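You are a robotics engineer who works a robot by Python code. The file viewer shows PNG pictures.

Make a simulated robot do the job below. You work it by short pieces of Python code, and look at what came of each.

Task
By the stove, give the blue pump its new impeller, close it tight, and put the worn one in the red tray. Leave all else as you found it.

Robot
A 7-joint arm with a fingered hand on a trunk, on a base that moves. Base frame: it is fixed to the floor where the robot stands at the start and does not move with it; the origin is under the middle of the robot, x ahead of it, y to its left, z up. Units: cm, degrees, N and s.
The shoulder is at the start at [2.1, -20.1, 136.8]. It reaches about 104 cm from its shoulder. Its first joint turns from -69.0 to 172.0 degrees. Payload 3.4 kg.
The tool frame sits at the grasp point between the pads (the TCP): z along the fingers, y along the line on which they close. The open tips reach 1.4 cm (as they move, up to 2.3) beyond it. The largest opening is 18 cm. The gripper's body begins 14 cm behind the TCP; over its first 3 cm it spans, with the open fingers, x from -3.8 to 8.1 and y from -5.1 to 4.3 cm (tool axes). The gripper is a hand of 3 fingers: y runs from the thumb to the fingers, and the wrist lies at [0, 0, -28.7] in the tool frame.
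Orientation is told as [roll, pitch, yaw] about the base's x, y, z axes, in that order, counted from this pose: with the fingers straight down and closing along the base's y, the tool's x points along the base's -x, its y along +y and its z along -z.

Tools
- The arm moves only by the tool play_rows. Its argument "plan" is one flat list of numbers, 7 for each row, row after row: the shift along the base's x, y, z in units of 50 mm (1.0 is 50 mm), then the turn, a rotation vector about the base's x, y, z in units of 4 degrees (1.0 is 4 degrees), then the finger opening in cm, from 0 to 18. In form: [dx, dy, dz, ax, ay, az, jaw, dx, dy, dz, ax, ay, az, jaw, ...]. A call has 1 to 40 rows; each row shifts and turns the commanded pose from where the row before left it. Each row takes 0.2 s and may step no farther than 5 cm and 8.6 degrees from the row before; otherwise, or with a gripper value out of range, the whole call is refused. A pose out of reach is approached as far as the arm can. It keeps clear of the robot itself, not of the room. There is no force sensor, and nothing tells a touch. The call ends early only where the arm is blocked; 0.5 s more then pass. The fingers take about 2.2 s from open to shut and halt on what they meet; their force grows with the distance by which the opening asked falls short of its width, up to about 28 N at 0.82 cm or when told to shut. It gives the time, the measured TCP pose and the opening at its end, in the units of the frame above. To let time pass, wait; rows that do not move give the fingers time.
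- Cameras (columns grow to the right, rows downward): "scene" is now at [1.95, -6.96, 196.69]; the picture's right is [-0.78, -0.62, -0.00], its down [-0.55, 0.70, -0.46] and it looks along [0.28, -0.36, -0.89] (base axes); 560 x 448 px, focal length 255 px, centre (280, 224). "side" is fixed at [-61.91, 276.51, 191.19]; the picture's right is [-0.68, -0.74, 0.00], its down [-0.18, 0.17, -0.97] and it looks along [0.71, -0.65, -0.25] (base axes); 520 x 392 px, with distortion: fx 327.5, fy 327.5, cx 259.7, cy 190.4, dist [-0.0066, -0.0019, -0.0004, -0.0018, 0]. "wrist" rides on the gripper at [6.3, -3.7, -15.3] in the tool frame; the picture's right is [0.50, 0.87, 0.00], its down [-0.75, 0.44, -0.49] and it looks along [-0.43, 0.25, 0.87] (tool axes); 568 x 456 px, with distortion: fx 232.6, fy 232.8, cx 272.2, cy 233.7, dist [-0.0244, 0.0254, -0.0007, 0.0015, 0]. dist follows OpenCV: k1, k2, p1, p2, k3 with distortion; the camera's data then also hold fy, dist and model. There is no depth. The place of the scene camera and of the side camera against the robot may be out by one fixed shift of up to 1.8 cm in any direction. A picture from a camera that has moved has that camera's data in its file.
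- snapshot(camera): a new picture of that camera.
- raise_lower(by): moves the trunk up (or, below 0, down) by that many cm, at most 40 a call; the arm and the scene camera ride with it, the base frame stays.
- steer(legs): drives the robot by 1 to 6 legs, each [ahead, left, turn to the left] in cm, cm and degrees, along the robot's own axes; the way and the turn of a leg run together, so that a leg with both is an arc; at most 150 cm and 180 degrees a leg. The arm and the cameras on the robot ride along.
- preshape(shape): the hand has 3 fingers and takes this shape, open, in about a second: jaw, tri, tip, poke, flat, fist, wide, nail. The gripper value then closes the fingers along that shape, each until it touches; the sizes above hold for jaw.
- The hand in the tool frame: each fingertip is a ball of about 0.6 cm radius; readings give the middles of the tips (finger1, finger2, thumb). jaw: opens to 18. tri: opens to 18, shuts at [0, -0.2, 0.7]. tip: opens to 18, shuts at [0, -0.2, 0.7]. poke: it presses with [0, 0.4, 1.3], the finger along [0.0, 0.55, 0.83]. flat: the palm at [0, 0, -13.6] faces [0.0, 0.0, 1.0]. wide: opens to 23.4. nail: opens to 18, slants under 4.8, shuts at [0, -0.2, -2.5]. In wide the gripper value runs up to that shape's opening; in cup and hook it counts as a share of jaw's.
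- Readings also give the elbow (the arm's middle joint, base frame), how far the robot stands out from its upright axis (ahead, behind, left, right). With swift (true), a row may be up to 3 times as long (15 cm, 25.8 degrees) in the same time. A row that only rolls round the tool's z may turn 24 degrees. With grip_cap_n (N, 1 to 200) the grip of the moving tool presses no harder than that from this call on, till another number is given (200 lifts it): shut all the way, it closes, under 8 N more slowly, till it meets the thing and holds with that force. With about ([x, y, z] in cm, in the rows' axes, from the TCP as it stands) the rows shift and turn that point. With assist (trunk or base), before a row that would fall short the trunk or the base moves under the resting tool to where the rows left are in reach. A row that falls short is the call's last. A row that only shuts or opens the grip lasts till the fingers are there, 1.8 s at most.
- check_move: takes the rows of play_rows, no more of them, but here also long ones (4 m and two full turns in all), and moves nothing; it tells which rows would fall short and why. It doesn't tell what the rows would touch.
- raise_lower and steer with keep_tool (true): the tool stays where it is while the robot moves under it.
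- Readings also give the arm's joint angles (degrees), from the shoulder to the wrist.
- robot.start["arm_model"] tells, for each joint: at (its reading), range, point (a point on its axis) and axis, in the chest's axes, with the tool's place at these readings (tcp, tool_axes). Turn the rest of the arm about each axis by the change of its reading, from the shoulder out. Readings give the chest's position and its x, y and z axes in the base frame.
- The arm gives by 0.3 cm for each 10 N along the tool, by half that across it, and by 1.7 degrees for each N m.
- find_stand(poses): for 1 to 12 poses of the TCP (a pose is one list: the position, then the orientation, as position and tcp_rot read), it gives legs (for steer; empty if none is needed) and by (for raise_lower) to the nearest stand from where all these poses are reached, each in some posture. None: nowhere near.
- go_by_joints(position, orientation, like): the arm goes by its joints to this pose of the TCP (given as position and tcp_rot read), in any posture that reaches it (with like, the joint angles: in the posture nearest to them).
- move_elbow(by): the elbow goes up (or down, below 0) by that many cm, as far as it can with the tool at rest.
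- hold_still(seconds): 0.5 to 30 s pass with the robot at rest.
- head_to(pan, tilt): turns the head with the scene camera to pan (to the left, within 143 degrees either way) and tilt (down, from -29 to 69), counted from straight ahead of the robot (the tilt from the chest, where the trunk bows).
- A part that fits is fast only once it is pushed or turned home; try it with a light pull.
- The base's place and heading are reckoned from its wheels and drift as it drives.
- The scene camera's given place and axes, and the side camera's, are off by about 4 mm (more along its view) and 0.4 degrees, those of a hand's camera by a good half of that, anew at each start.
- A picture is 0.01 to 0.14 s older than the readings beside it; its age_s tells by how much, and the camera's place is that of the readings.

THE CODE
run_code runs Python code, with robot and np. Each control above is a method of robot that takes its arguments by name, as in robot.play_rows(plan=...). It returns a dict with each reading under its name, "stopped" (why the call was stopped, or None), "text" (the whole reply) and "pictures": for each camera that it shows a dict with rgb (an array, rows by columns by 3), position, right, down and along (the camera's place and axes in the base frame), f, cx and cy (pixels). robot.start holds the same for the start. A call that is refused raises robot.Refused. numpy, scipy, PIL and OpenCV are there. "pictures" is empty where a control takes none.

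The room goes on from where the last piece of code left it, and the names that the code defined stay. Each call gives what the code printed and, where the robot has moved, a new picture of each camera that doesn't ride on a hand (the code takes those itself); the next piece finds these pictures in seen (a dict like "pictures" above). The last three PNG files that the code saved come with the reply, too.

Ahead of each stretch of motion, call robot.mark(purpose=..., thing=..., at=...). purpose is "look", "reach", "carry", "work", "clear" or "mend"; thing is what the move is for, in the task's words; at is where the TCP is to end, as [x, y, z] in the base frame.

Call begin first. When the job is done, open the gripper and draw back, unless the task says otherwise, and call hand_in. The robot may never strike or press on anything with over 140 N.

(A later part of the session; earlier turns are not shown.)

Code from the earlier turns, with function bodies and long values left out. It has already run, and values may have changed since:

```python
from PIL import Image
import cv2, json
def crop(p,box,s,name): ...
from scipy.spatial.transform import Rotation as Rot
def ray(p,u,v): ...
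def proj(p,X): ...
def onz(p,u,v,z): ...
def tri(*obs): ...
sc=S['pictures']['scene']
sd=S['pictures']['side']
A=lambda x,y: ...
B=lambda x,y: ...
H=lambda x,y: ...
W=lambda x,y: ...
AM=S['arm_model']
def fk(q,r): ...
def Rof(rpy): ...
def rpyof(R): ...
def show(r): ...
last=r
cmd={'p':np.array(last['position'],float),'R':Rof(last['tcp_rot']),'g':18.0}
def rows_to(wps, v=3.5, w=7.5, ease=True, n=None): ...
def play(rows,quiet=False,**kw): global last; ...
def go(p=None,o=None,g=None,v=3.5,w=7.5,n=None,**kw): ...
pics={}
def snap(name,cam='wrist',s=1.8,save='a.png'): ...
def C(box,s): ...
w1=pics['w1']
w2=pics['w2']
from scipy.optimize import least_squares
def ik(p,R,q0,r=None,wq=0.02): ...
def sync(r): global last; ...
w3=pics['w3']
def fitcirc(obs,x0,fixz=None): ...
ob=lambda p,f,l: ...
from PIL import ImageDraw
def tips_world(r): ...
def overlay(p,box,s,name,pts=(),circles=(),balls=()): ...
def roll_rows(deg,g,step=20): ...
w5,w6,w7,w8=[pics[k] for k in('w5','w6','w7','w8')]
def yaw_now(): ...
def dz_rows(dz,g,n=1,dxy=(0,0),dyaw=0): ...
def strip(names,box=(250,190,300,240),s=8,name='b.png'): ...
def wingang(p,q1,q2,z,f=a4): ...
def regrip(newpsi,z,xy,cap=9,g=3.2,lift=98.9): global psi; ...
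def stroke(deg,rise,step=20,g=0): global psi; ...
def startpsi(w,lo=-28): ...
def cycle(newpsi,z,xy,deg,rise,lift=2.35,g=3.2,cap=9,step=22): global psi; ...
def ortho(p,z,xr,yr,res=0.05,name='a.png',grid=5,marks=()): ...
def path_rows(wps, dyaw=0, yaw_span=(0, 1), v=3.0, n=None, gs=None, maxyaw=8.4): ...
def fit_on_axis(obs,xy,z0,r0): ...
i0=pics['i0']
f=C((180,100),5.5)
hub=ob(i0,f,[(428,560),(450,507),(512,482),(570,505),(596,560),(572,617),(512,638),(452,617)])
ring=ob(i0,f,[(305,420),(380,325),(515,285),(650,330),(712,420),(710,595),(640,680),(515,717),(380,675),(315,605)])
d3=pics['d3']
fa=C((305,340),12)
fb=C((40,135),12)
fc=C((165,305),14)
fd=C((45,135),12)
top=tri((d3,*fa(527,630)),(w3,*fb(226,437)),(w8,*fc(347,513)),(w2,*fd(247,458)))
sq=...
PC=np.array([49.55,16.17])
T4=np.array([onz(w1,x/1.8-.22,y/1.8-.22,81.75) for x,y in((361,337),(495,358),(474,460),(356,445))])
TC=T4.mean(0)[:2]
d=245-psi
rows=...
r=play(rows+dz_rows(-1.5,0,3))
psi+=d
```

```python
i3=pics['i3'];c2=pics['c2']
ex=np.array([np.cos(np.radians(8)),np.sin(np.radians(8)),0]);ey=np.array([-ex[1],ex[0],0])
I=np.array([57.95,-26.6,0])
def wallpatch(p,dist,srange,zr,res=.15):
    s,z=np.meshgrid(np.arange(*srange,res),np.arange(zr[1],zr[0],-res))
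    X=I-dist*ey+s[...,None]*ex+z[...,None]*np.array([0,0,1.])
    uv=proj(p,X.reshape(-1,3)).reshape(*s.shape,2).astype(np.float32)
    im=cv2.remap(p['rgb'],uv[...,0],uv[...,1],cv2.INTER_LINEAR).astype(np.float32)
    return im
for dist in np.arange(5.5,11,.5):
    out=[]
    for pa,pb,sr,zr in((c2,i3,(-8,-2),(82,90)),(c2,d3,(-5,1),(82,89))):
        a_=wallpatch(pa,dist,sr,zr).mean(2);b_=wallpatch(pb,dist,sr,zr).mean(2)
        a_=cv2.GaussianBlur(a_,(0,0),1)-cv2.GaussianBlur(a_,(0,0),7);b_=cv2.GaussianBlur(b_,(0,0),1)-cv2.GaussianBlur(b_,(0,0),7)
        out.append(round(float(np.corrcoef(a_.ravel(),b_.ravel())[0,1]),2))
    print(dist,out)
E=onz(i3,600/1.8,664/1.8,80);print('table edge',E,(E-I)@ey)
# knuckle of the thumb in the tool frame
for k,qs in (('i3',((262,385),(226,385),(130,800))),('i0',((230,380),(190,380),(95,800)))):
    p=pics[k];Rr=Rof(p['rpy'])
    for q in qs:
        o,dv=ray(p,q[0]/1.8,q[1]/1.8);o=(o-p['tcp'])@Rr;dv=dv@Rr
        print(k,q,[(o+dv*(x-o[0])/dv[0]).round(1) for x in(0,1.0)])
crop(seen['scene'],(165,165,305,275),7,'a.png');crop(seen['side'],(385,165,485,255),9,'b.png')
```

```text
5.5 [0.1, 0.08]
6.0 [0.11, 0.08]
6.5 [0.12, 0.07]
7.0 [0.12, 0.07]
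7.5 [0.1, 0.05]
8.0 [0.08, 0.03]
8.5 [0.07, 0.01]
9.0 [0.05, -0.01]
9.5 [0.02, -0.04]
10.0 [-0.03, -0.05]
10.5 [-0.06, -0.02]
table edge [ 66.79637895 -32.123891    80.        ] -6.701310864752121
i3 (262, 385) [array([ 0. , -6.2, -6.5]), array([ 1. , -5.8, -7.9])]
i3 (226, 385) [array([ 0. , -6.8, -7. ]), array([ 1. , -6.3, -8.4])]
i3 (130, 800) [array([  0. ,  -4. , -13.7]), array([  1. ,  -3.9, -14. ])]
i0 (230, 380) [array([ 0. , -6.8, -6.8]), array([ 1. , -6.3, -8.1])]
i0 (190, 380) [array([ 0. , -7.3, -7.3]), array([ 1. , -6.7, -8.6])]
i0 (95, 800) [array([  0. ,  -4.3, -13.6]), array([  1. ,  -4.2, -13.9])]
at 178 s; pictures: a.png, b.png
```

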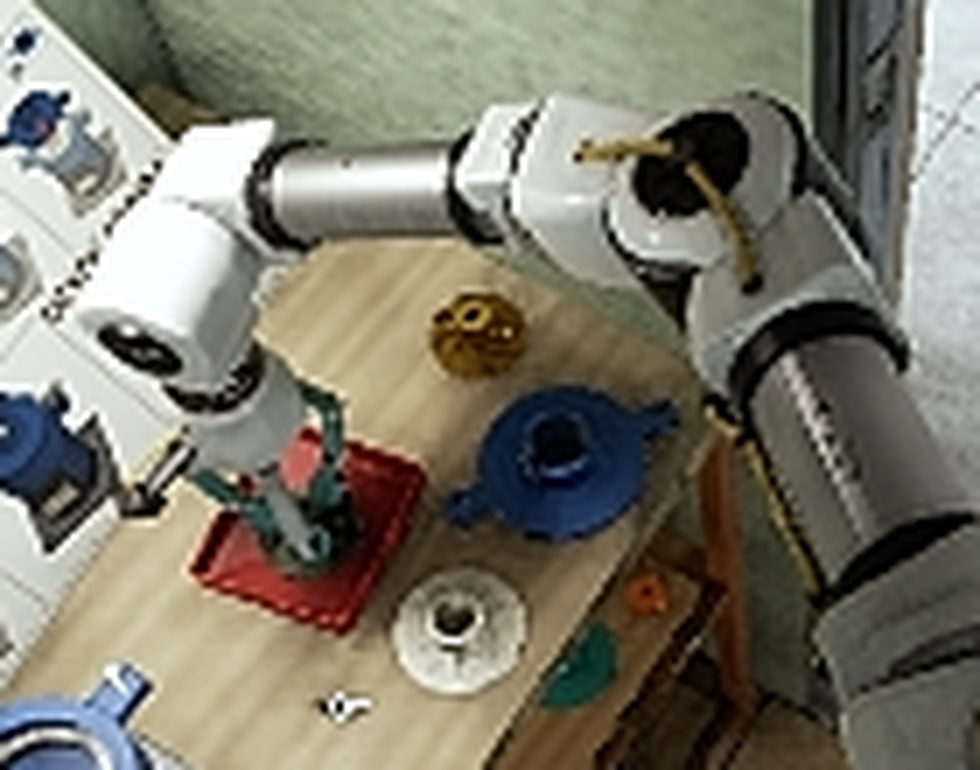

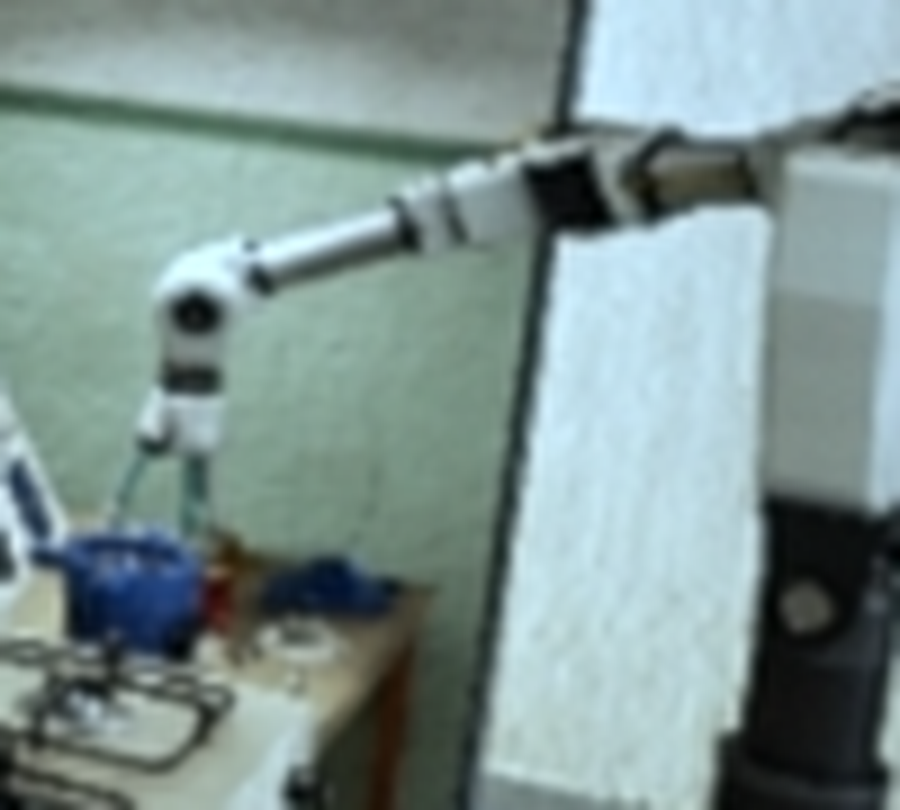

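```python
F=onz(w1,383/1.8,137/1.8,0);print('wall foot',F,(F-I)@ey)
F=onz(c2,378/1.8,470/1.8,80);
print('wall corner',tri((sc,*A(565,160)),(pics['sc1'],193.5,182)))
cn=tri((sc,*H(257,270)),(sd,*B(290,33)));print('stripe corner',cn,(cn[0]-I)@ey)
cn=tri((sc,*H(523,398)),(sd,*B(697,78)));print('stripe door',cn,(cn[0]-I)@ey)
def axes_world(q,r):
    Cm=np.array(r['chest axes']).T;R=np.eye(3);out=[]
    for i in range(7):
        a_=np.array(AM['axis'][i]);a_=a_/np.linalg.norm(a_);out.append(Cm@R@a_)
        R=R@Rot.from_rotvec(a_*np.radians(q[i]-AM['at'][i])).as_matrix()
    return np.array(out)
P,_=fk(last['joint angles'],last);ax=axes_world(last['joint angles'],last);print(P.round(1),ax[5].round(2))
sn=seen['scene']
overlay(sn,(170,175,240,235),14,'a.png',pts=[P[5]+ax[5]*t for t in(-8,-6,-4,-2,0,2,4,6,8)]+[P[5]-ax[4]*t for t in (5,10,15,20)])
q,e=ik(np.array([57.95,-26.6,83.3]),Rof([0,0,188]),np.array(last['joint angles'])+[0,20,0,0,0,0,40]);P2,_=fk(q,last);print(q.round(),P2.round(1),axes_world(q,last)[5].round(2))
```

```text
wall foot [ 39.87959822 -38.20341179   0.        ] -8.97557433560695
wall corner (array([ 99.91, -30.38,  65.78]), [1.02, 1.02])
stripe corner (array([ 95.58, -29.82, 124.8 ]), [0.34, 0.34]) -8.425746970475117
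stripe door (array([ 35.19, -38.64, 126.09]), [0.1, 0.1]) -8.755247769797416
[[ -4.1   5.9 137. ]
 [ -4.1  -1.6 137. ]
 [  4.9  -8.5 134.6]
 [ 27.3 -22.  127.7]
 [ 38.1 -21.2 122.9]
 [ 55.8  -6.8 112.5]
 [ 55.8  -6.9 107. ]
 [ 55.9  -7.1  83.7]] [-0.38  0.92 -0.01]
[  70.   41.  -97.   32.  -80.   66. -108.] [[ -4.1   5.9 137. ]
 [ -4.1  -1.6 137. ]
 [  4.1  -9.2 134. ]
 [ 25.1 -24.3 125.9]
 [ 35.  -29.3 121.8]
 [ 57.9 -26.6 112. ]
 [ 57.9 -26.6 106.5]
 [ 57.9 -26.6  83.3]] [0.18 0.98 0.  ]
at 178 s; pictures: a.png
```

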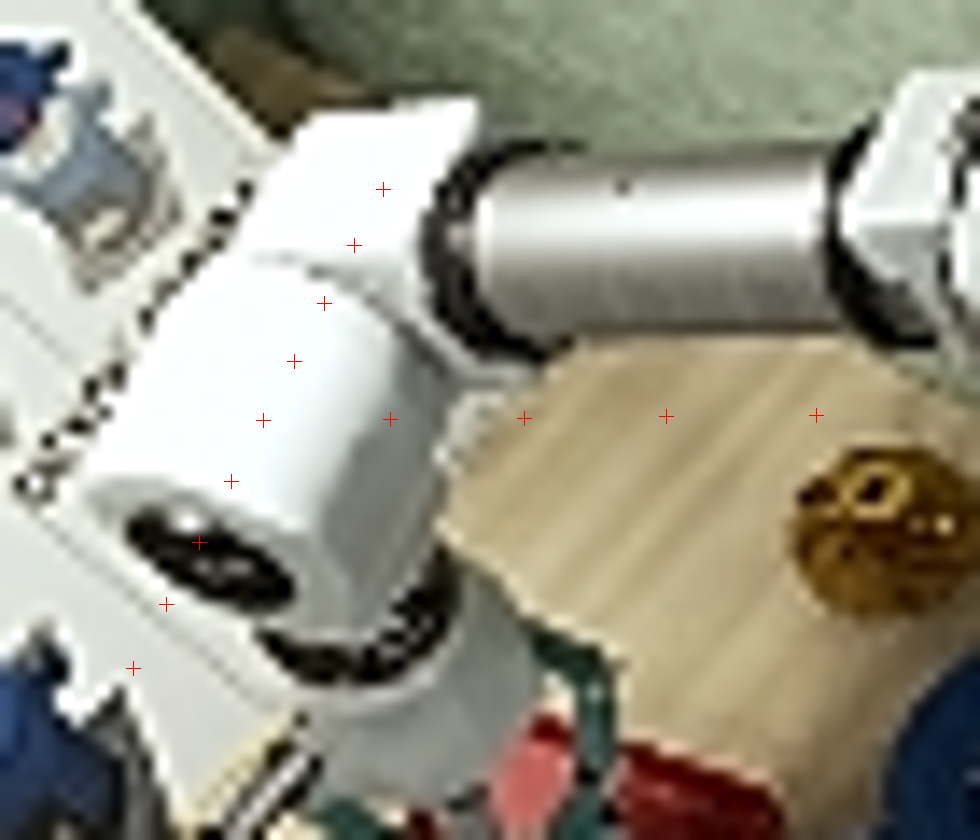

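```python
r=play(dz_rows(-.35,0,2))
robot.mark(purpose='clear',thing='worn impeller',at=[*TC,88])
play(dz_rows(.15,0,1)+[[0,0,0,0,0,0,4.2]],quiet=True);print(last['gripper_width'],last['position'])
snap('i4',save=None)
Rtilt=Rot.from_rotvec(ex*np.radians(-7)).as_matrix()
Rg=Rtilt@Rof([0,0,218])
cen=np.array([57.95,-26.6,82.6]);Pg=cen-0.65*Rg[:,2]+[0,0,.15]
q,e=ik(Pg,Rg,np.array(last['joint angles'])+[0,15,0,-15,0,0,20]);P2,_=fk(q,last);ax=axes_world(q,last)
print(q.round(),'bracket to wall',((P2[5]-ax[5]*9.8-I)@ey+8.7).round(1),'elbow',P2[3].round(1),P2[4].round(1))
robot.mark(purpose='reach',thing='new impeller',at=[float(x) for x in Pg])
Rmid=Rot.from_rotvec(ex*np.radians(-6)).as_matrix()@Rof([0,0,228])
rows=rows_to([([*TC,87.5],None,None),([57,-17,89.5],Rmid,None),(Pg+[0,0,3.5],Rg,4.2)],v=2.8,w=6)
print(robot.check_move(plan=[float(x) for r_ in rows for x in r_])['text'])
r=play(rows);psi=218
p=snap('n0',save=None);overlay(p,(190,110,370,290),5.5,'a.png',pts=[[57.95,-26.6,83.45]]);crop(p,(0,0,568,456),1.8,'b.png')
```

```text
{'t': 178.3, 'stopped': None, 'position': [55.88, -7.57, 83.47], 'tcp_rot': [0.2, -0.1, -114.6], 'gripper_width': 2.2, 'joint angles': [74.8, 36.5, -103.1, 57.2, -89.1, 64.5, -133.1], 'elbow': [26.89, -22.34, 127.65]}
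  cmd [55.96 -7.78 83.15] [   0.    0. -115.] 0
4.24 [55.95, -7.74, 83.18]
[  73.   41. -102.   39.  -87.   64. -128.] bracket to wall 2.6 elbow [ 25.2 -24.7 127.1] [ 35.6 -28.4 122.9]
every row is in reach
fingertips at the last pose, as now bent (base frame): [[60.7, -26.1, 86.1], [57.0, -29.0, 86.4], [56.3, -24.4, 85.8]]
{'t': 182.1, 'stopped': None, 'position': [57.86, -26.47, 86.97], 'tcp_rot': [6.2, -3.7, -141.9], 'gripper_width': 4.28, 'joint angles': [77.8, 44.1, -104.2, 46.2, -88.5, 66.9, -123.8], 'elbow': [24.54, -26.19, 129.52]}
  cmd [ 57.94 -26.52  86.9 ] [   6.1   -3.5 -142.2] 4.2
at 182 s; pictures: scene, side, a.png, b.png
```

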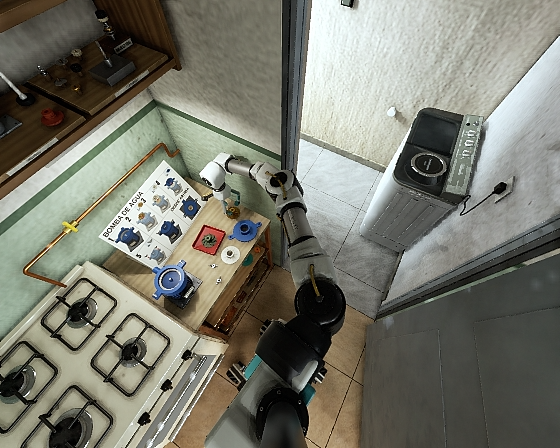

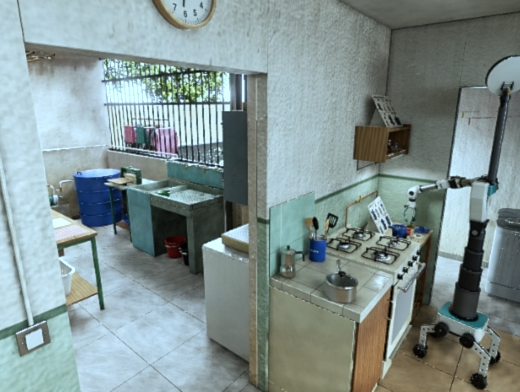

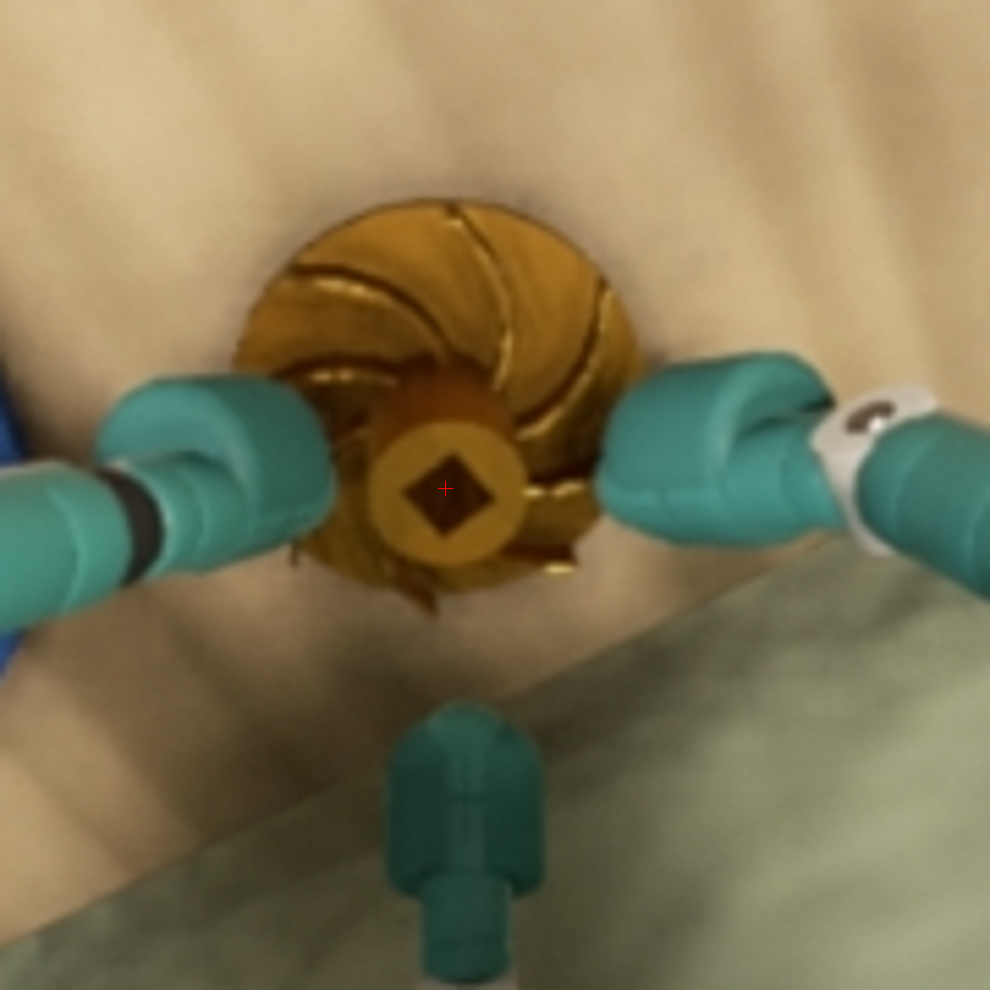

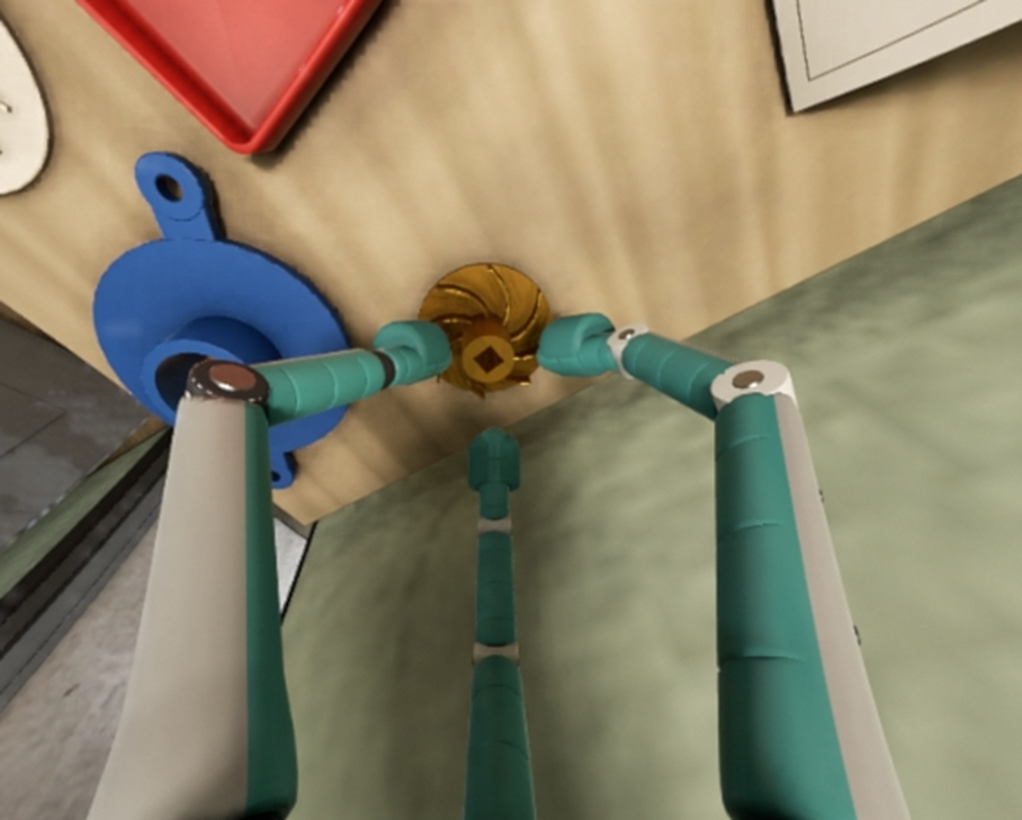

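```python
n0=pics['n0'];f=C((190,110),5.5)
sq=[onz(n0,*f(*q),83.45) for q in((400,493),(452,449),(498,496),(448,540))]
print(np.mean(sq,0),[round(np.degrees(np.arctan2(*(sq[(i+1)%4]-sq[i])[1::-1]))%90,1) for i in range(4)])
play(path_rows([Pg+[0,-.03,-.12]],v=1.4,gs=([0,1],[4.1,3.9])),quiet=True)
snap('n1',save=None)
r=play([[0,0,0,0,0,0,0],[0,0,0,0,0,0,0]],grip_cap_n=12);print(r['fingertips'])
new_grip=dict(p=cmd['p'].copy(),R=cmd['R'].copy(),r=r)
snap('n2',save=None)
robot.mark(purpose='carry',thing='new impeller',at=[*PC,98])
r=play(dz_rows(2.5,0,3,dxy=(0,.3)));print(r['fingertips'])
snap('n3',save=None);strip(['n1','n2','n3'],box=(215,135,335,260),s=4,name='a.png')
```

```text
[ 57.95870028 -26.72812154  83.45      ] [np.float64(20.2), np.float64(19.8), np.float64(22.5), np.float64(19.5)]
{'t': 185.7, 'stopped': None, 'position': [58.05, -26.51, 83.11], 'tcp_rot': [6.2, -3.7, -141.9], 'gripper_width': 2.05, 'joint angles': [73.8, 41.5, -103.5, 40.9, -87.6, 63.9, -126.1], 'elbow': [24.87, -25.28, 127.58]}
  cmd [ 57.94 -26.55  83.28] [   6.1   -3.5 -142.2] 0
[[1.07, 0.58, 0.66], [-1.62, 1.07, 0.72], [-0.02, -1.61, 0.67]]
{'t': 186.8, 'stopped': None, 'position': [58.02, -26.19, 85.6], 'tcp_rot': [6.2, -3.7, -141.9], 'gripper_width': 2.13, 'joint angles': [76.6, 43.4, -103.7, 45.2, -88.8, 66.0, -123.9], 'elbow': [24.6, -25.93, 129.18]}
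  cmd [ 57.94 -26.25  85.78] [   6.1   -3.5 -142.2] 0
[[0.98, 0.72, 0.68], [-1.6, 0.87, 0.71], [-0.05, -1.61, 0.65]]
at 187 s; pictures: scene, side, a.png
```

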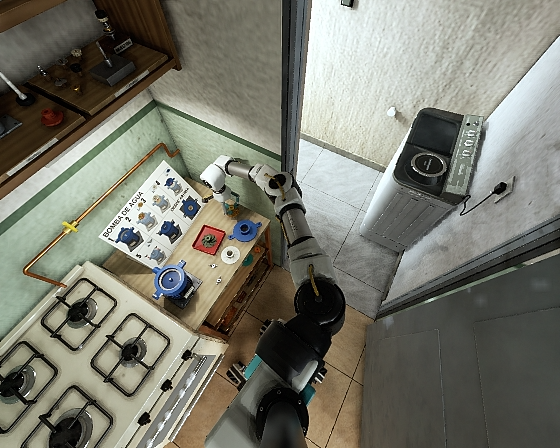

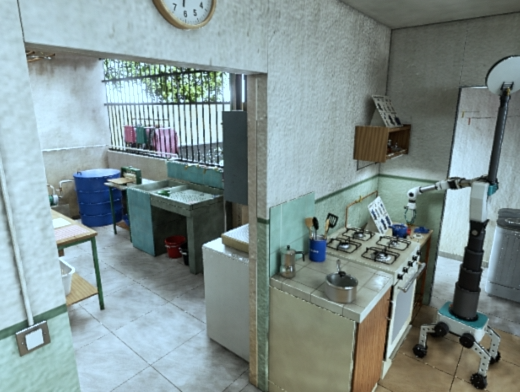

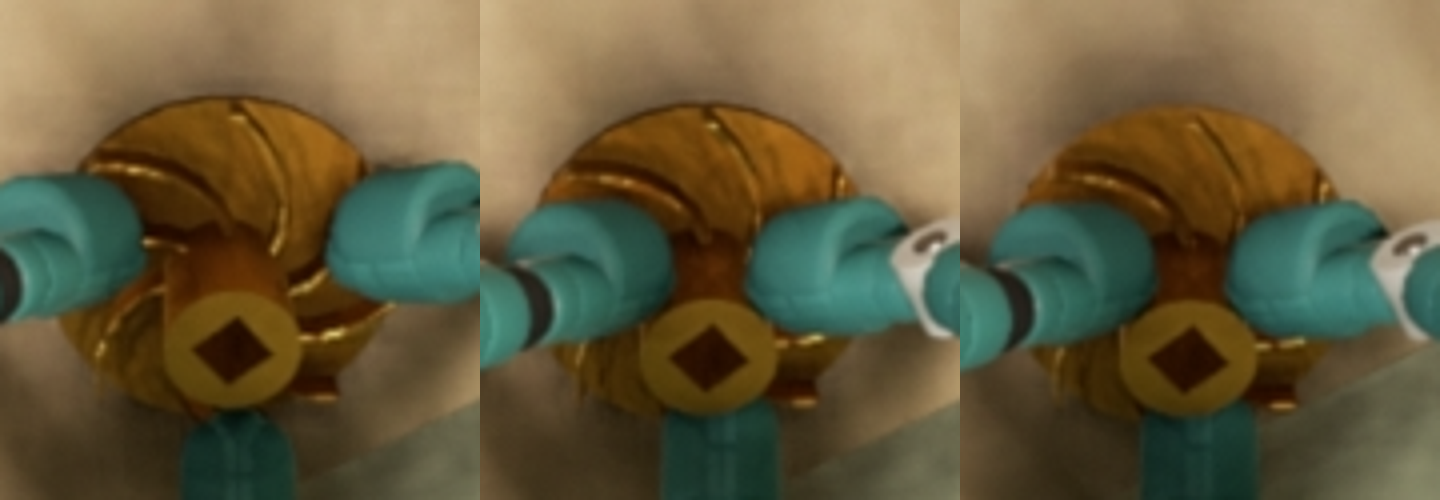

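```python
Rp=Rot.from_rotvec([0,0,np.radians(38)]).as_matrix()@cmd['R']
Rm=Rot.from_rotvec([0,0,np.radians(12)]).as_matrix()@cmd['R']
rows=rows_to([([57.3,-21,91],None,None),([54,-5,99.5],Rm,None),([50.8,9.5,101.3],Rp,None)],v=3.2,w=6)
print(robot.check_move(plan=[float(x) for r_ in rows for x in r_])['text'])
r=play(rows);psi=256;print(r['fingertips'])
p=snap('n4',save=None);overlay(p,(190,70,370,270),5,'a.png',pts=[[49.55,16.17,93.85]]);crop(p,(0,0,568,456),1.8,'b.png')
```

```text
every row is in reach
fingertips at the last pose, as now bent (base frame): [[51.8, 10.3, 100.5], [51.4, 7.7, 100.7], [49.3, 9.9, 100.4]]
{'t': 190.9, 'stopped': None, 'position': [50.73, 9.49, 101.28], 'tcp_rot': [6.0, -3.7, -104.0], 'gripper_width': 2.01, 'joint angles': [92.4, 29.1, -103.4, 84.4, -94.1, 79.3, -109.9], 'elbow': [30.23, -17.72, 138.28]}
  cmd [ 50.8   9.5 101.3] [   6.1   -3.5 -104.2] 0.0
[[1.01, 0.63, 0.72], [-1.6, 0.87, 0.71], [0.0, -1.63, 0.71]]
at 191 s; pictures: scene, side, a.png, b.png
```

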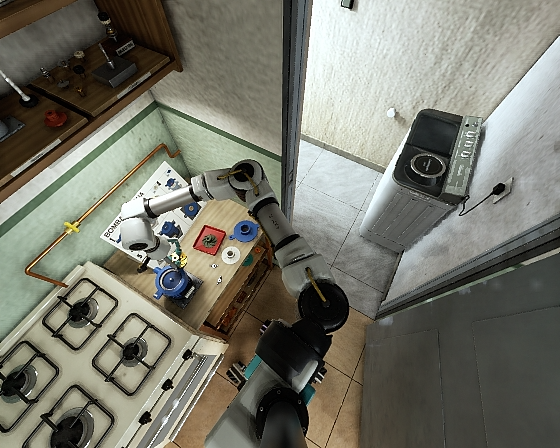

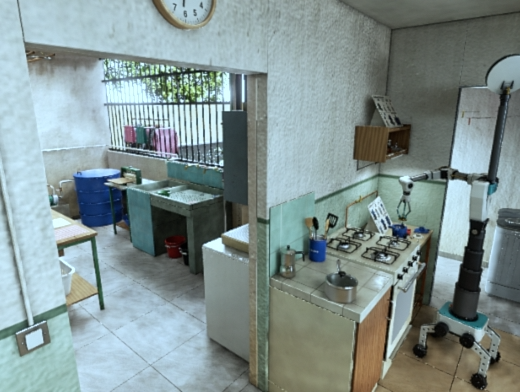

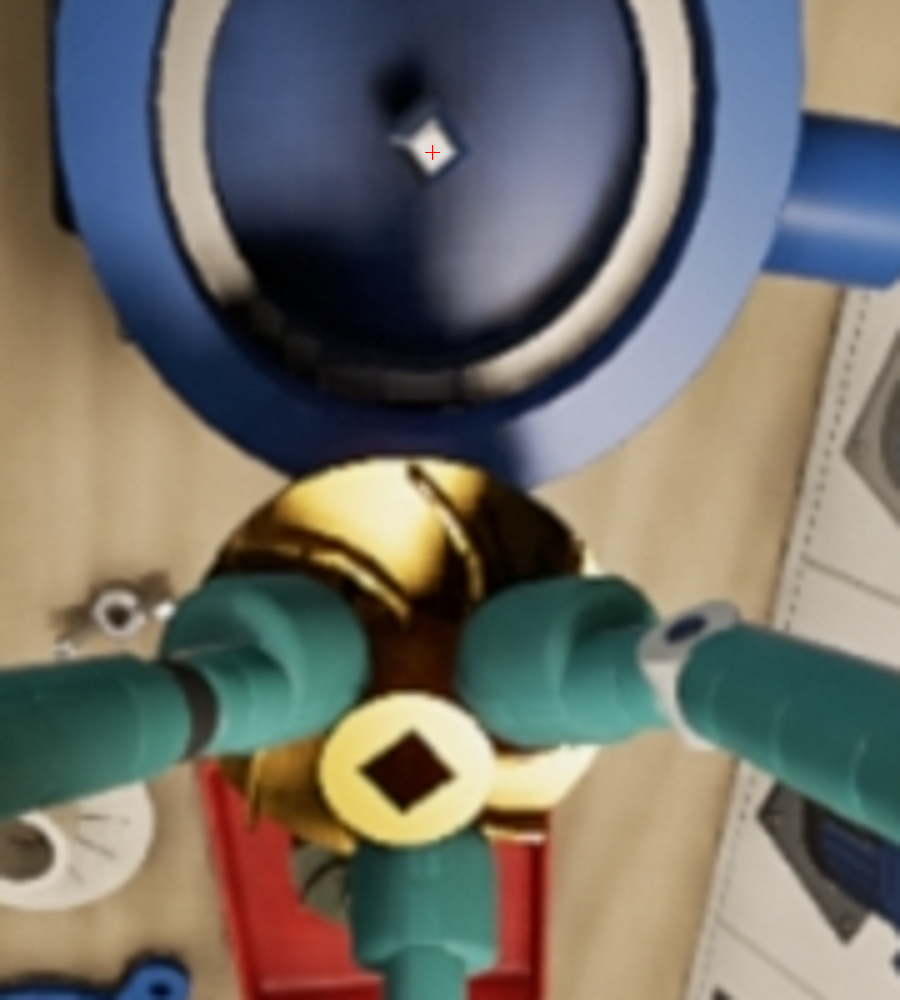

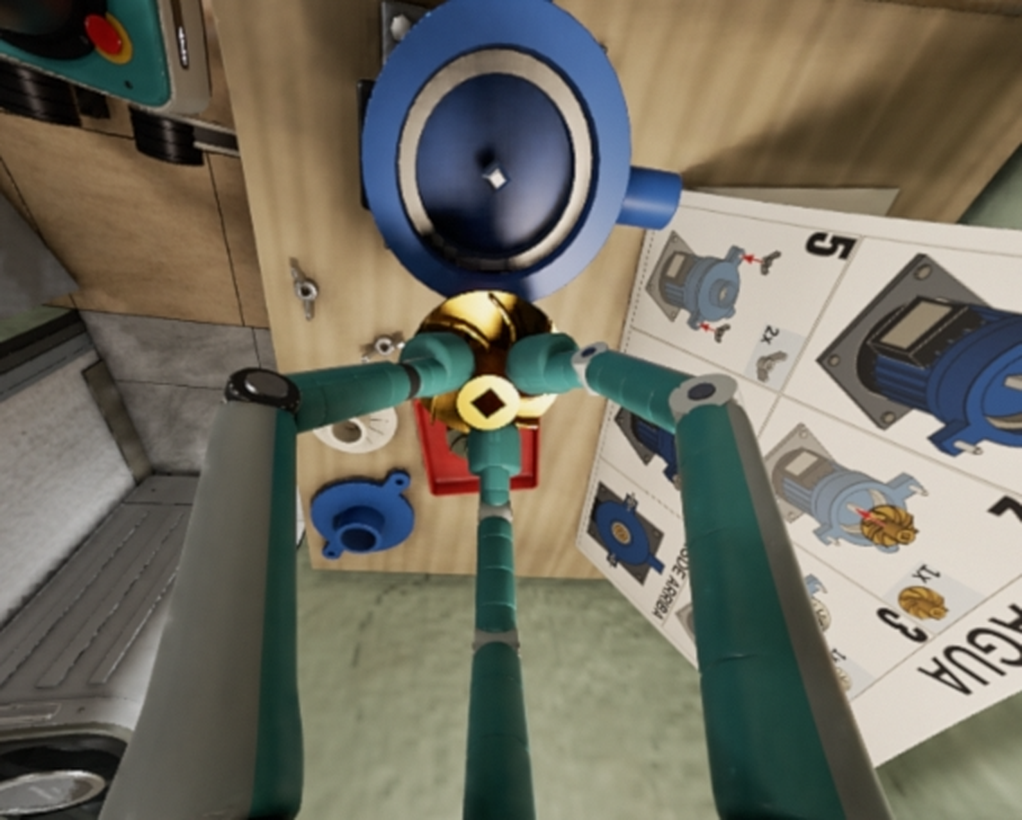

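```python
from scipy.ndimage import map_coordinates
def sample(p,uv):
    im=p['rgb'].astype(float)
    return np.stack([map_coordinates(im[...,c],[uv[...,1],uv[...,0]],order=3,mode='nearest') for c in range(3)],-1)
def find_edges(p,X,Nn,rng=2.5,minc=12):
    # X points, Nn 3D outward normals; subpixel strongest colour edge along the normal
    uv=proj(p,X);n=proj(p,X+.02*Nn)-uv;n/=np.linalg.norm(n,axis=1,keepdims=True)
    t=np.arange(-rng-.5,rng+.51,.1);S_=sample(p,uv[:,None]+t[None,:,None]*n[:,None])
    g=np.linalg.norm(S_[:,10:]-S_[:,:-10],axis=2);tt=t[5:-5];k=g.argmax(1)
    ok=(g.max(1)>minc)&(k>0)&(k<len(tt)-1)
    return uv+tt[k][:,None]*n,n,ok
def circ(c,rad,R=np.eye(3),ang=None):
    th=np.radians(np.arange(0,360,4) if ang is None else ang);N_=np.c_[np.cos(th),np.sin(th),0*th]@R.T
    return np.array(c)+rad*N_,N_
def square(c,side,a0,R=np.eye(3)):
    X=[];N_=[]
    for k in range(4):
        a_=np.radians(a0+90*k);nn=np.array([np.cos(a_),np.sin(a_),0]);tt=np.array([-nn[1],nn[0],0])
        for s in np.linspace(-.3,.3,9): X.append(nn*side/2+tt*s*side);N_.append(nn)
    return np.array(c)+np.array(X)@R.T,np.array(N_)@R.T
def fingermask(p):
    im=p['rgb'].astype(int);m=((im[...,1]>im[...,0]+18)&(im[...,1]>im[...,2]-12)).astype(np.uint8)
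    return cv2.dilate(m,np.ones((5,5),np.uint8))>0
def fit_model(p,model,x0,rng=3,it=4,name=None,box=None,s=6,prior=None):
    x=np.array(x0,float);fm=fingermask(p)
    for i in range(it):
        X,N_=model(x);e,n,ok=find_edges(p,X,N_,rng=max(1.2,rng-i*.7))
        ee=np.clip(np.round(e).astype(int),0,[567,455]);ok&=~fm[ee[:,1],ee[:,0]]
        def res(y):
            r_=((proj(p,model(y)[0])-e)*n).sum(1)[ok]
            return r_ if prior is None else np.r_[r_,prior(y)]
        sol=least_squares(res,x,loss='cauchy',f_scale=.3,diff_step=None,x_scale='jac');x=sol.x
    if name:
        im=Image.fromarray(p['rgb']).crop(box);im=im.resize((int(im.width*s),int(im.height*s)),Image.BICUBIC);d=ImageDraw.Draw(im)
        for q,o in zip(proj(p,model(x)[0]),ok):
            u,v=(q+.5-box[:2])*s;d.ellipse([u-1.5,v-1.5,u+1.5,v+1.5],fill='red' if o else 'cyan')
        im.save(name)
    return x,int(ok.sum()),float(np.median(abs(sol.fun)))
def cat(*l): return np.vstack([a_ for a_,b_ in l]),np.vstack([b_ for a_,b_ in l])
# upright on the table: x,y,hub top z,hub r,disc r,square side,angle
def m_up(x): return cat(circ([x[0],x[1],x[2]],x[3]),circ([x[0],x[1],80.25],x[4]),square(x[:3],x[5],x[6]))
for k in('n0','n1'):
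    print(k,fit_model(pics[k],m_up,[57.96,-26.72,83.45,1.3,3.62,1.05,20],name='a.png',box=(225,140,325,250),s=8))
```

```text
n0 (array([ 57.92102557, -26.82025478,  83.29260228,   1.25587439,
         3.7026884 ,   1.06248815,  16.44133655]), 182, 0.0990706942106035)
n1 (array([ 57.98387069, -26.88042129,  83.41436521,   1.24124311,
         3.61017864,   1.04735055,  16.36245575]), 164, 0.09946635039717473)
at 191 s; pictures: a.png
```

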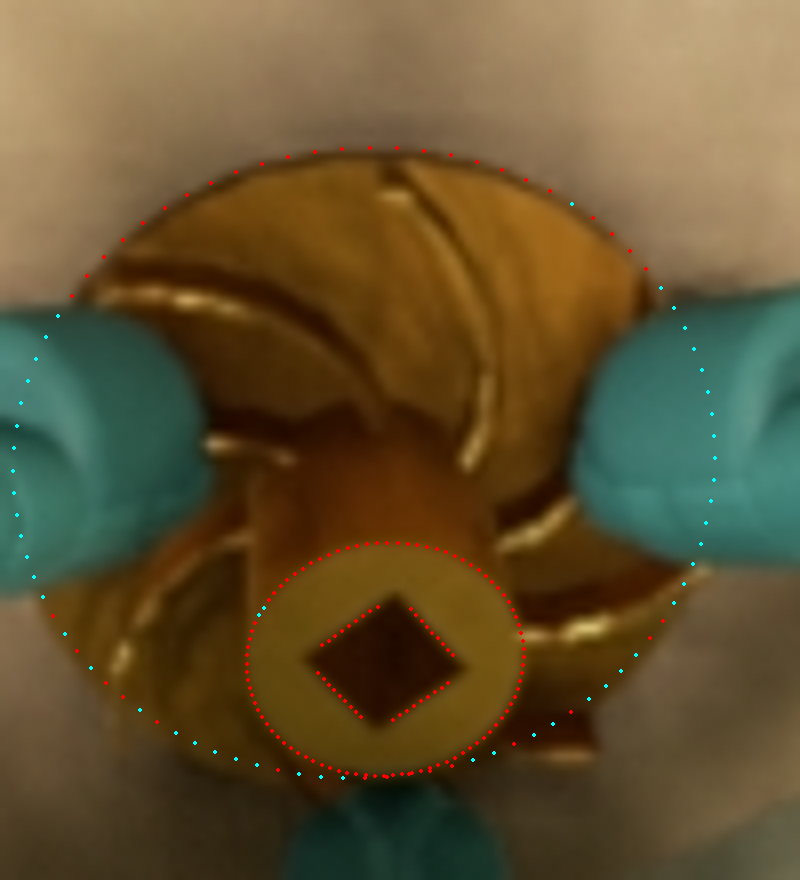

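```python
def m_hand(x):
    R=Rot.from_rotvec(np.radians([x[3],x[4],0])).as_matrix();c=np.array(x[:3])
    return cat(circ(c,1.245,R),circ(c-3.17*R[:,2],3.61,R),square(c,1.05,x[5],R))
for k in('n1','n2','n3','n4'):
    p=pics[k];z0=p['tcp'][2]+.3;X0=onz(p,272,223.5,z0)
    x,n_,e=fit_model(p,m_hand,[*X0,0,0,17 if k!='n4' else 55],name='a.png',box=(225,140,325,250),s=8)
    print(k,x.round(2),n_,round(e,2),'rel tcp',(x[:3]-p['tcp']).round(2))
xh=x
def m_worn(x): return cat(circ(x[:3],1.245),square(x[:3],1.05,x[3]))
for k,uv in(('d0',(274.5,193)),('i0',(272.6,201.3)),('i1',(273.7,219.6))):
    p=pics[k];X0=onz(p,*uv,94.6)
    print(k,*fit_model(p,m_worn,[*X0,57]))
n4=pics['n4']
def m_shaft(x): return square([x[0],x[1],93.85],x[2],x[3])
print('shaft',*fit_model(n4,m_shaft,[49.53,16.2,.5,57],rng=1.5,name='b.png',box=(260,84,292,116),s=20))
def m_ring(x): return cat(circ(x[:3],x[3]),circ([x[0],x[1],x[4]],x[5]))
for k in('i0','i1','i2','n4'):
    print(k,'ring',*fit_model(pics[k],m_ring,[49.58,16.18,92.9,3.72,94.0,6.0],name='c.png',box=(180,0,370,180),s=5))
```

```text
n1 [ 5.798e+01 -2.690e+01  8.339e+01  8.000e-02 -4.000e-01  1.652e+01] 165 0.1 rel tcp [-0.09 -0.38  0.27]
n2 [ 5.78400000e+01 -2.69900000e+01  8.34200000e+01  1.90000000e-01
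 -7.00000000e-02 -8.47220218e+07] 133 0.07 rel tcp [-0.21 -0.48  0.31]
n3 [ 5.78000000e+01 -2.65700000e+01  8.60300000e+01  2.60000000e-01
 -2.80000000e-01 -3.88304325e+11] 110 0.3 rel tcp [-0.22 -0.38  0.43]
n4 [ 50.71   9.23 101.8   -2.93  -2.89  57.  ] 133 0.18 rel tcp [-0.02 -0.26  0.52]
d0 [49.59181635 16.20625646 94.44004981 57.17318341] 110 0.18392749325586685
i0 [49.58476832 16.18666649 94.85597698 54.7233724 ] 125 0.10973364482437321
i1 [49.55612599 16.20412686 94.78957258 55.07771666] 77 0.10755621697894982
shaft [49.51876719 16.21588176  0.57230319 47.85281726] 36 0.2500503945352535
i0 ring [ 64.49154685 -29.35797448 -38.80391369  28.30442958 -28.99313611
  44.63778392] 122 0.10184421338099131
i1 ring [ 1082.86384979 -3038.69482191 -7278.71566194  1674.2069799
 -6693.78839035  2638.93249336] 116 0.11675782785080027
i2 ring [ 149.4662973  -265.76999384 -643.82118688  159.26237954 -589.43508122
  251.12329622] 105 0.19016239629005513
n4 ring [ 60.62443169   8.22436855 -26.79581576  23.72445237 -19.30993597
  37.41740036] 155 0.10736822743634541
at 191 s; pictures: a.png, b.png, c.png
```

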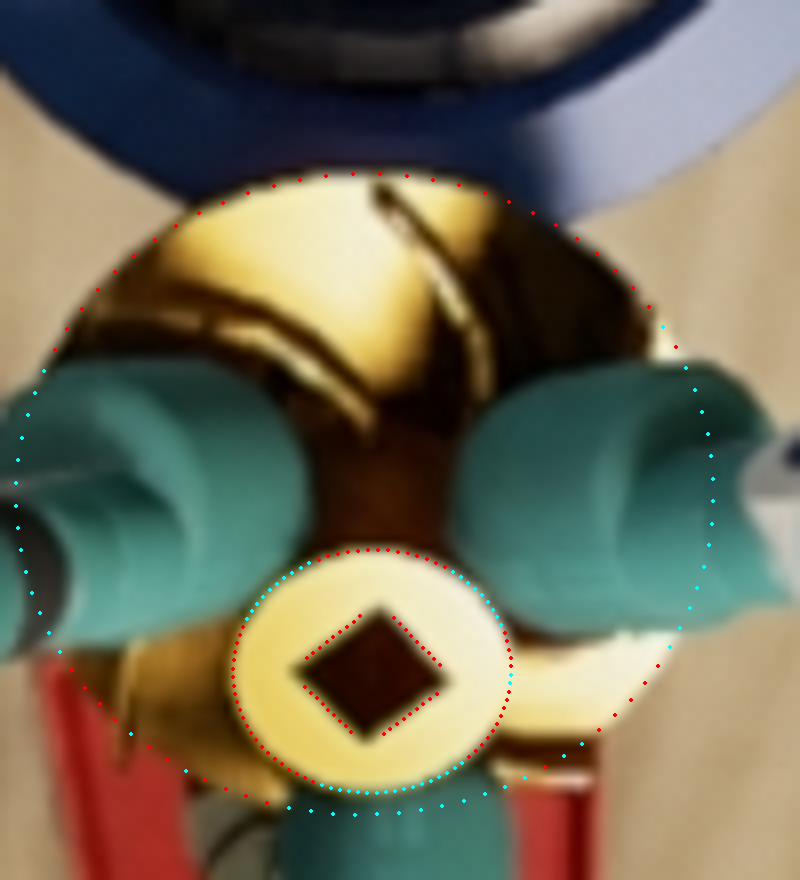

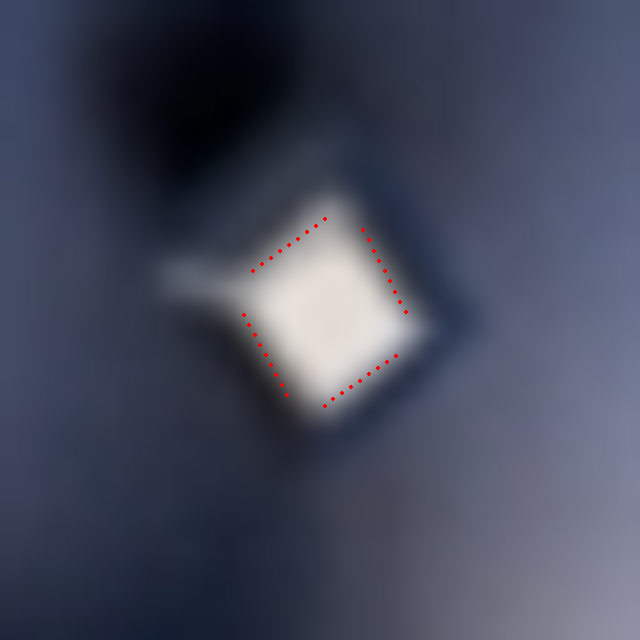

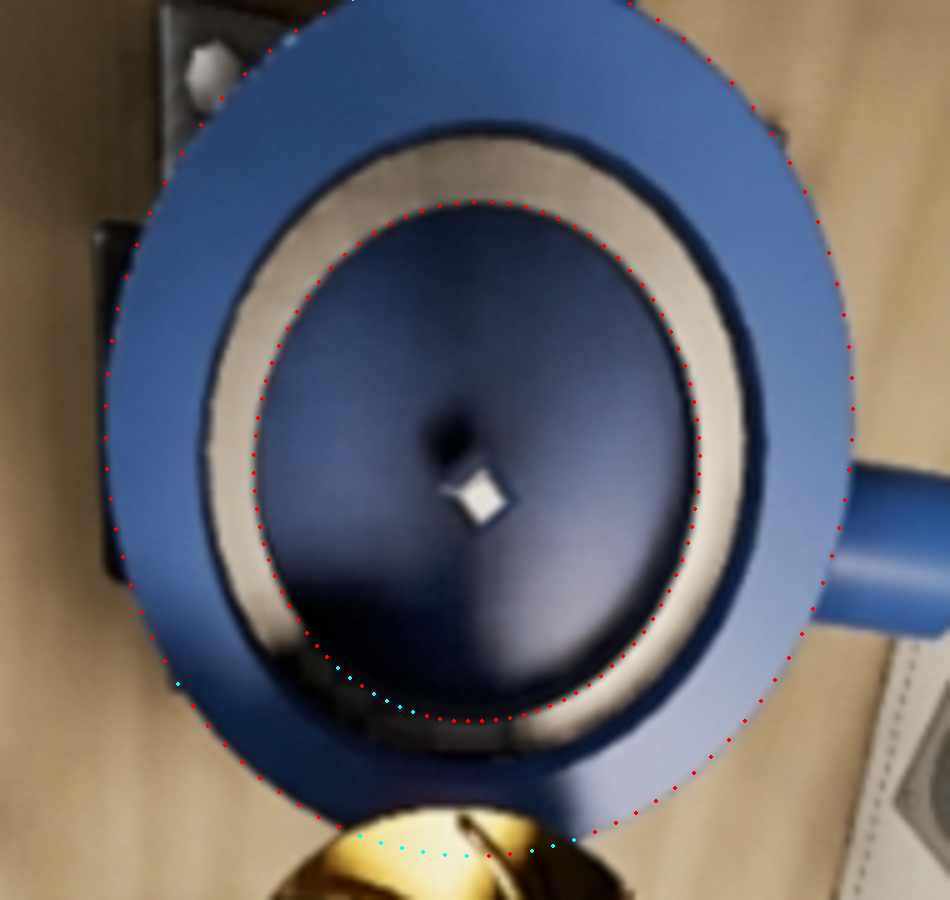

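```python
from scipy.ndimage import gaussian_filter
def render_sq(p,x,z,box,ss=4):
    u,v=np.meshgrid(np.arange(box[0]*ss,box[2]*ss)/ss-.5+.5/ss,np.arange(box[1]*ss,box[3]*ss)/ss-.5+.5/ss)
    c=np.array([x[0],x[1],z]);u0=proj(p,c)[0];J=np.c_[proj(p,c+[.3,0,0])[0]-proj(p,c-[.3,0,0])[0],proj(p,c+[0,.3,0])[0]-proj(p,c-[0,.3,0])[0]]/.6
    d=np.stack([u-u0[0],v-u0[1]],-1)@np.linalg.inv(J).T;a_=np.radians(x[3])
    s=abs(d[...,0]*np.cos(a_)+d[...,1]*np.sin(a_));t=abs(-d[...,0]*np.sin(a_)+d[...,1]*np.cos(a_))
    m=np.clip((x[2]/2-s)/.02+.5,0,1)*np.clip((x[2]/2-t)/.02+.5,0,1)
    m=gaussian_filter(m,abs(x[4])*ss);return m.reshape(box[3]-box[1],ss,box[2]-box[0],ss).mean((1,3))
for k in('w22','w29','c0','d0','d1','i0','i1','n4'):
    p=pics[k];u,v=np.round(proj(p,[49.53,16.2,93.85])[0]).astype(int)
    g=p['rgb'][v-8:v+9,u-8:u+9].astype(float).min(2);m=g>.75*g.max();vv,uu=np.nonzero(m);u,v=int(round(uu.mean()))+u-8,int(round(vv.mean()))+v-8
    box=(u-6,v-6,u+7,v+7);g=p['rgb'][box[1]:box[3],box[0]:box[2]].astype(float).min(2);X0=onz(p,u,v,93.85)
    s=least_squares(lambda x:(x[5]+x[6]*render_sq(p,x,93.85,box)-g).ravel(),[X0[0],X0[1],.55,53,.6,30,180],x_scale=[.05,.05,.05,3,.1,10,10],loss='soft_l1',f_scale=10)
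    print(k,s.x.round(2))
fs=C((260,84),20)
A1=onz(n4,*fs(170,275),93.2);A2=onz(n4,*fs(480,320),93.2);print((np.degrees(np.arctan2(*(A2-A1)[1::-1]))+45)%90,np.linalg.norm(A2-A1)/2**.5)
ortho(n4,93.5,(48.3,50.8),(15,17.5),.004,'a.png',grid=0)
def m_ring(x): return cat(circ([x[0],x[1],x[2]],x[3]),circ([x[0],x[1],94.0],x[4]))
for k in('i0','i1','i2','n4'):
    print(k,'ring',*fit_model(pics[k],m_ring,[49.58,16.18,92.9,3.72,6.0]))
```

```text
w22 [ 49.4   16.2    0.55  52.81   0.77  15.42 217.14]
w29 [ 49.63  16.17   0.53  51.74   0.71  17.7  233.94]
c0 [ 49.65  16.19   0.51  51.93   0.74  23.36 237.34]
d0 [ 49.56  16.34   0.54  53.29   0.59  50.62 204.81]
d1 [ 48.47  17.33   0.39  65.66   7.07 106.09 -71.24]
i0 [ 49.61  16.16   0.52  53.08   0.57  71.38 186.06]
i1 [ 49.56  16.23   0.55  52.64   1.54   3.01 262.95]
n4 [ 49.52  16.23   0.55  55.13   0.67  48.55 165.35]
53.89876014230967 0.9388900854057854
i0 ring [49.6310286  16.05677935 92.67467636  3.82360151  6.03004866] 122 0.10184436129344934
i1 ring [49.57930755 16.08586509 92.65620407  3.8462802   6.06261654] 116 0.1167580885139157
i2 ring [49.6497275  16.22274994 92.68683388  3.8454284   6.06343175] 105 0.19016363239377876
n4 ring [49.54479485 16.2255708  92.79541582  3.81762741  6.02103382] 155 0.10736727940010864
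at 191 s; pictures: a.png
```

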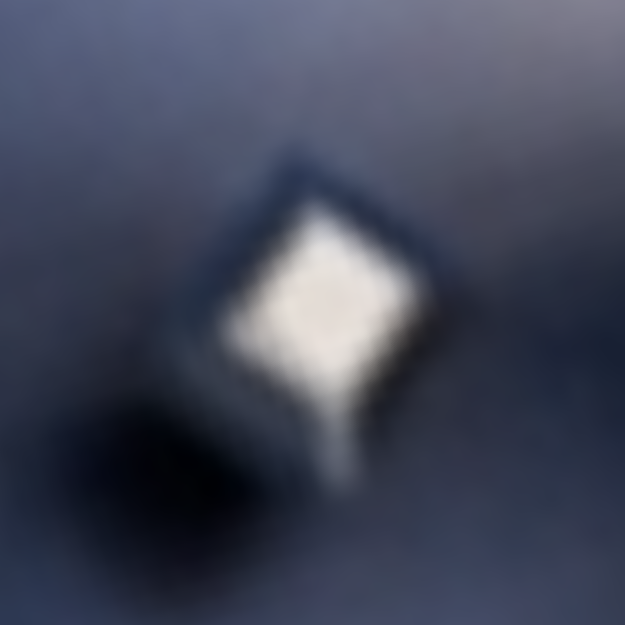

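```python
np.set_printoptions(suppress=True,precision=3)
def replan(xh,p,tilt_extra=0,ang=53.3):
    # returns tool rotation and the grip centre's offset from the TCP after levelling
    Ri=Rot.from_rotvec(np.radians([xh[3],xh[4],0])).as_matrix()
    gc=xh[:3]-1.0*Ri[:,2]
    Rc=Rot.from_rotvec([0,0,np.radians(ang-xh[5])]).as_matrix()@Rot.from_rotvec(-np.radians([xh[3],xh[4],0])*(1+tilt_extra)).as_matrix()
    # offset from the camera-implied TCP
    tcp=p['position']-Rof(p['rpy'])@np.array([6.3,-3.68,-15.35])
    return Rc,Rc@(gc-tcp)
Rc,off=replan(xh,n4,.25);print(off)
SH=np.array([49.54,16.21])
Rn=Rc@cmd['R'];Pn=np.r_[SH-off[:2],97.7];print(Pn,rpyof(Rn))
rows=rows_to([([Pn[0]+.1,Pn[1]-.7,100.3],Rn,None),(Pn,Rn,None)],v=2.0,w=3)
r=play(rows);print(r['fingertips'])
p=snap('n5',save=None)
X0=onz(p,272,223.5,p['tcp'][2]+.45)
xh,n_,e=fit_model(p,m_hand,[*X0,0,0,53],name='a.png',box=(200,110,350,280),s=6);print(xh,n_,e)
def m_rim(x): return circ([x[0],x[1],94.0],6.04)
print(fit_model(p,m_rim,[49.58,16.18],name='b.png',box=(190,100,360,280),s=5))
```

```text
[-0.062 -0.238 -0.499]
[49.602 16.448 97.7  ] [   1.677   -0.821 -107.725]
{'t': 192.7, 'stopped': None, 'position': [49.72, 16.59, 97.64], 'tcp_rot': [2.0, -1.0, -107.3], 'gripper_width': 2.02, 'joint angles': [87.3, 21.5, -102.0, 78.1, -92.3, 77.2, -105.2], 'elbow': [32.69, -13.07, 135.13]}
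  cmd [49.6  16.45 97.7 ] [   1.7   -0.8 -107.7] 0.0
[[1.01, 0.63, 0.72], [-1.6, 0.87, 0.71], [0.0, -1.63, 0.71]]
[49.608 16.409 98.079  0.496  1.873 53.646] 128 0.17516871188866928
(array([49.621, 16.238]), 57, 0.19920475819682543)
at 193 s; pictures: scene, side, a.png, b.png
```

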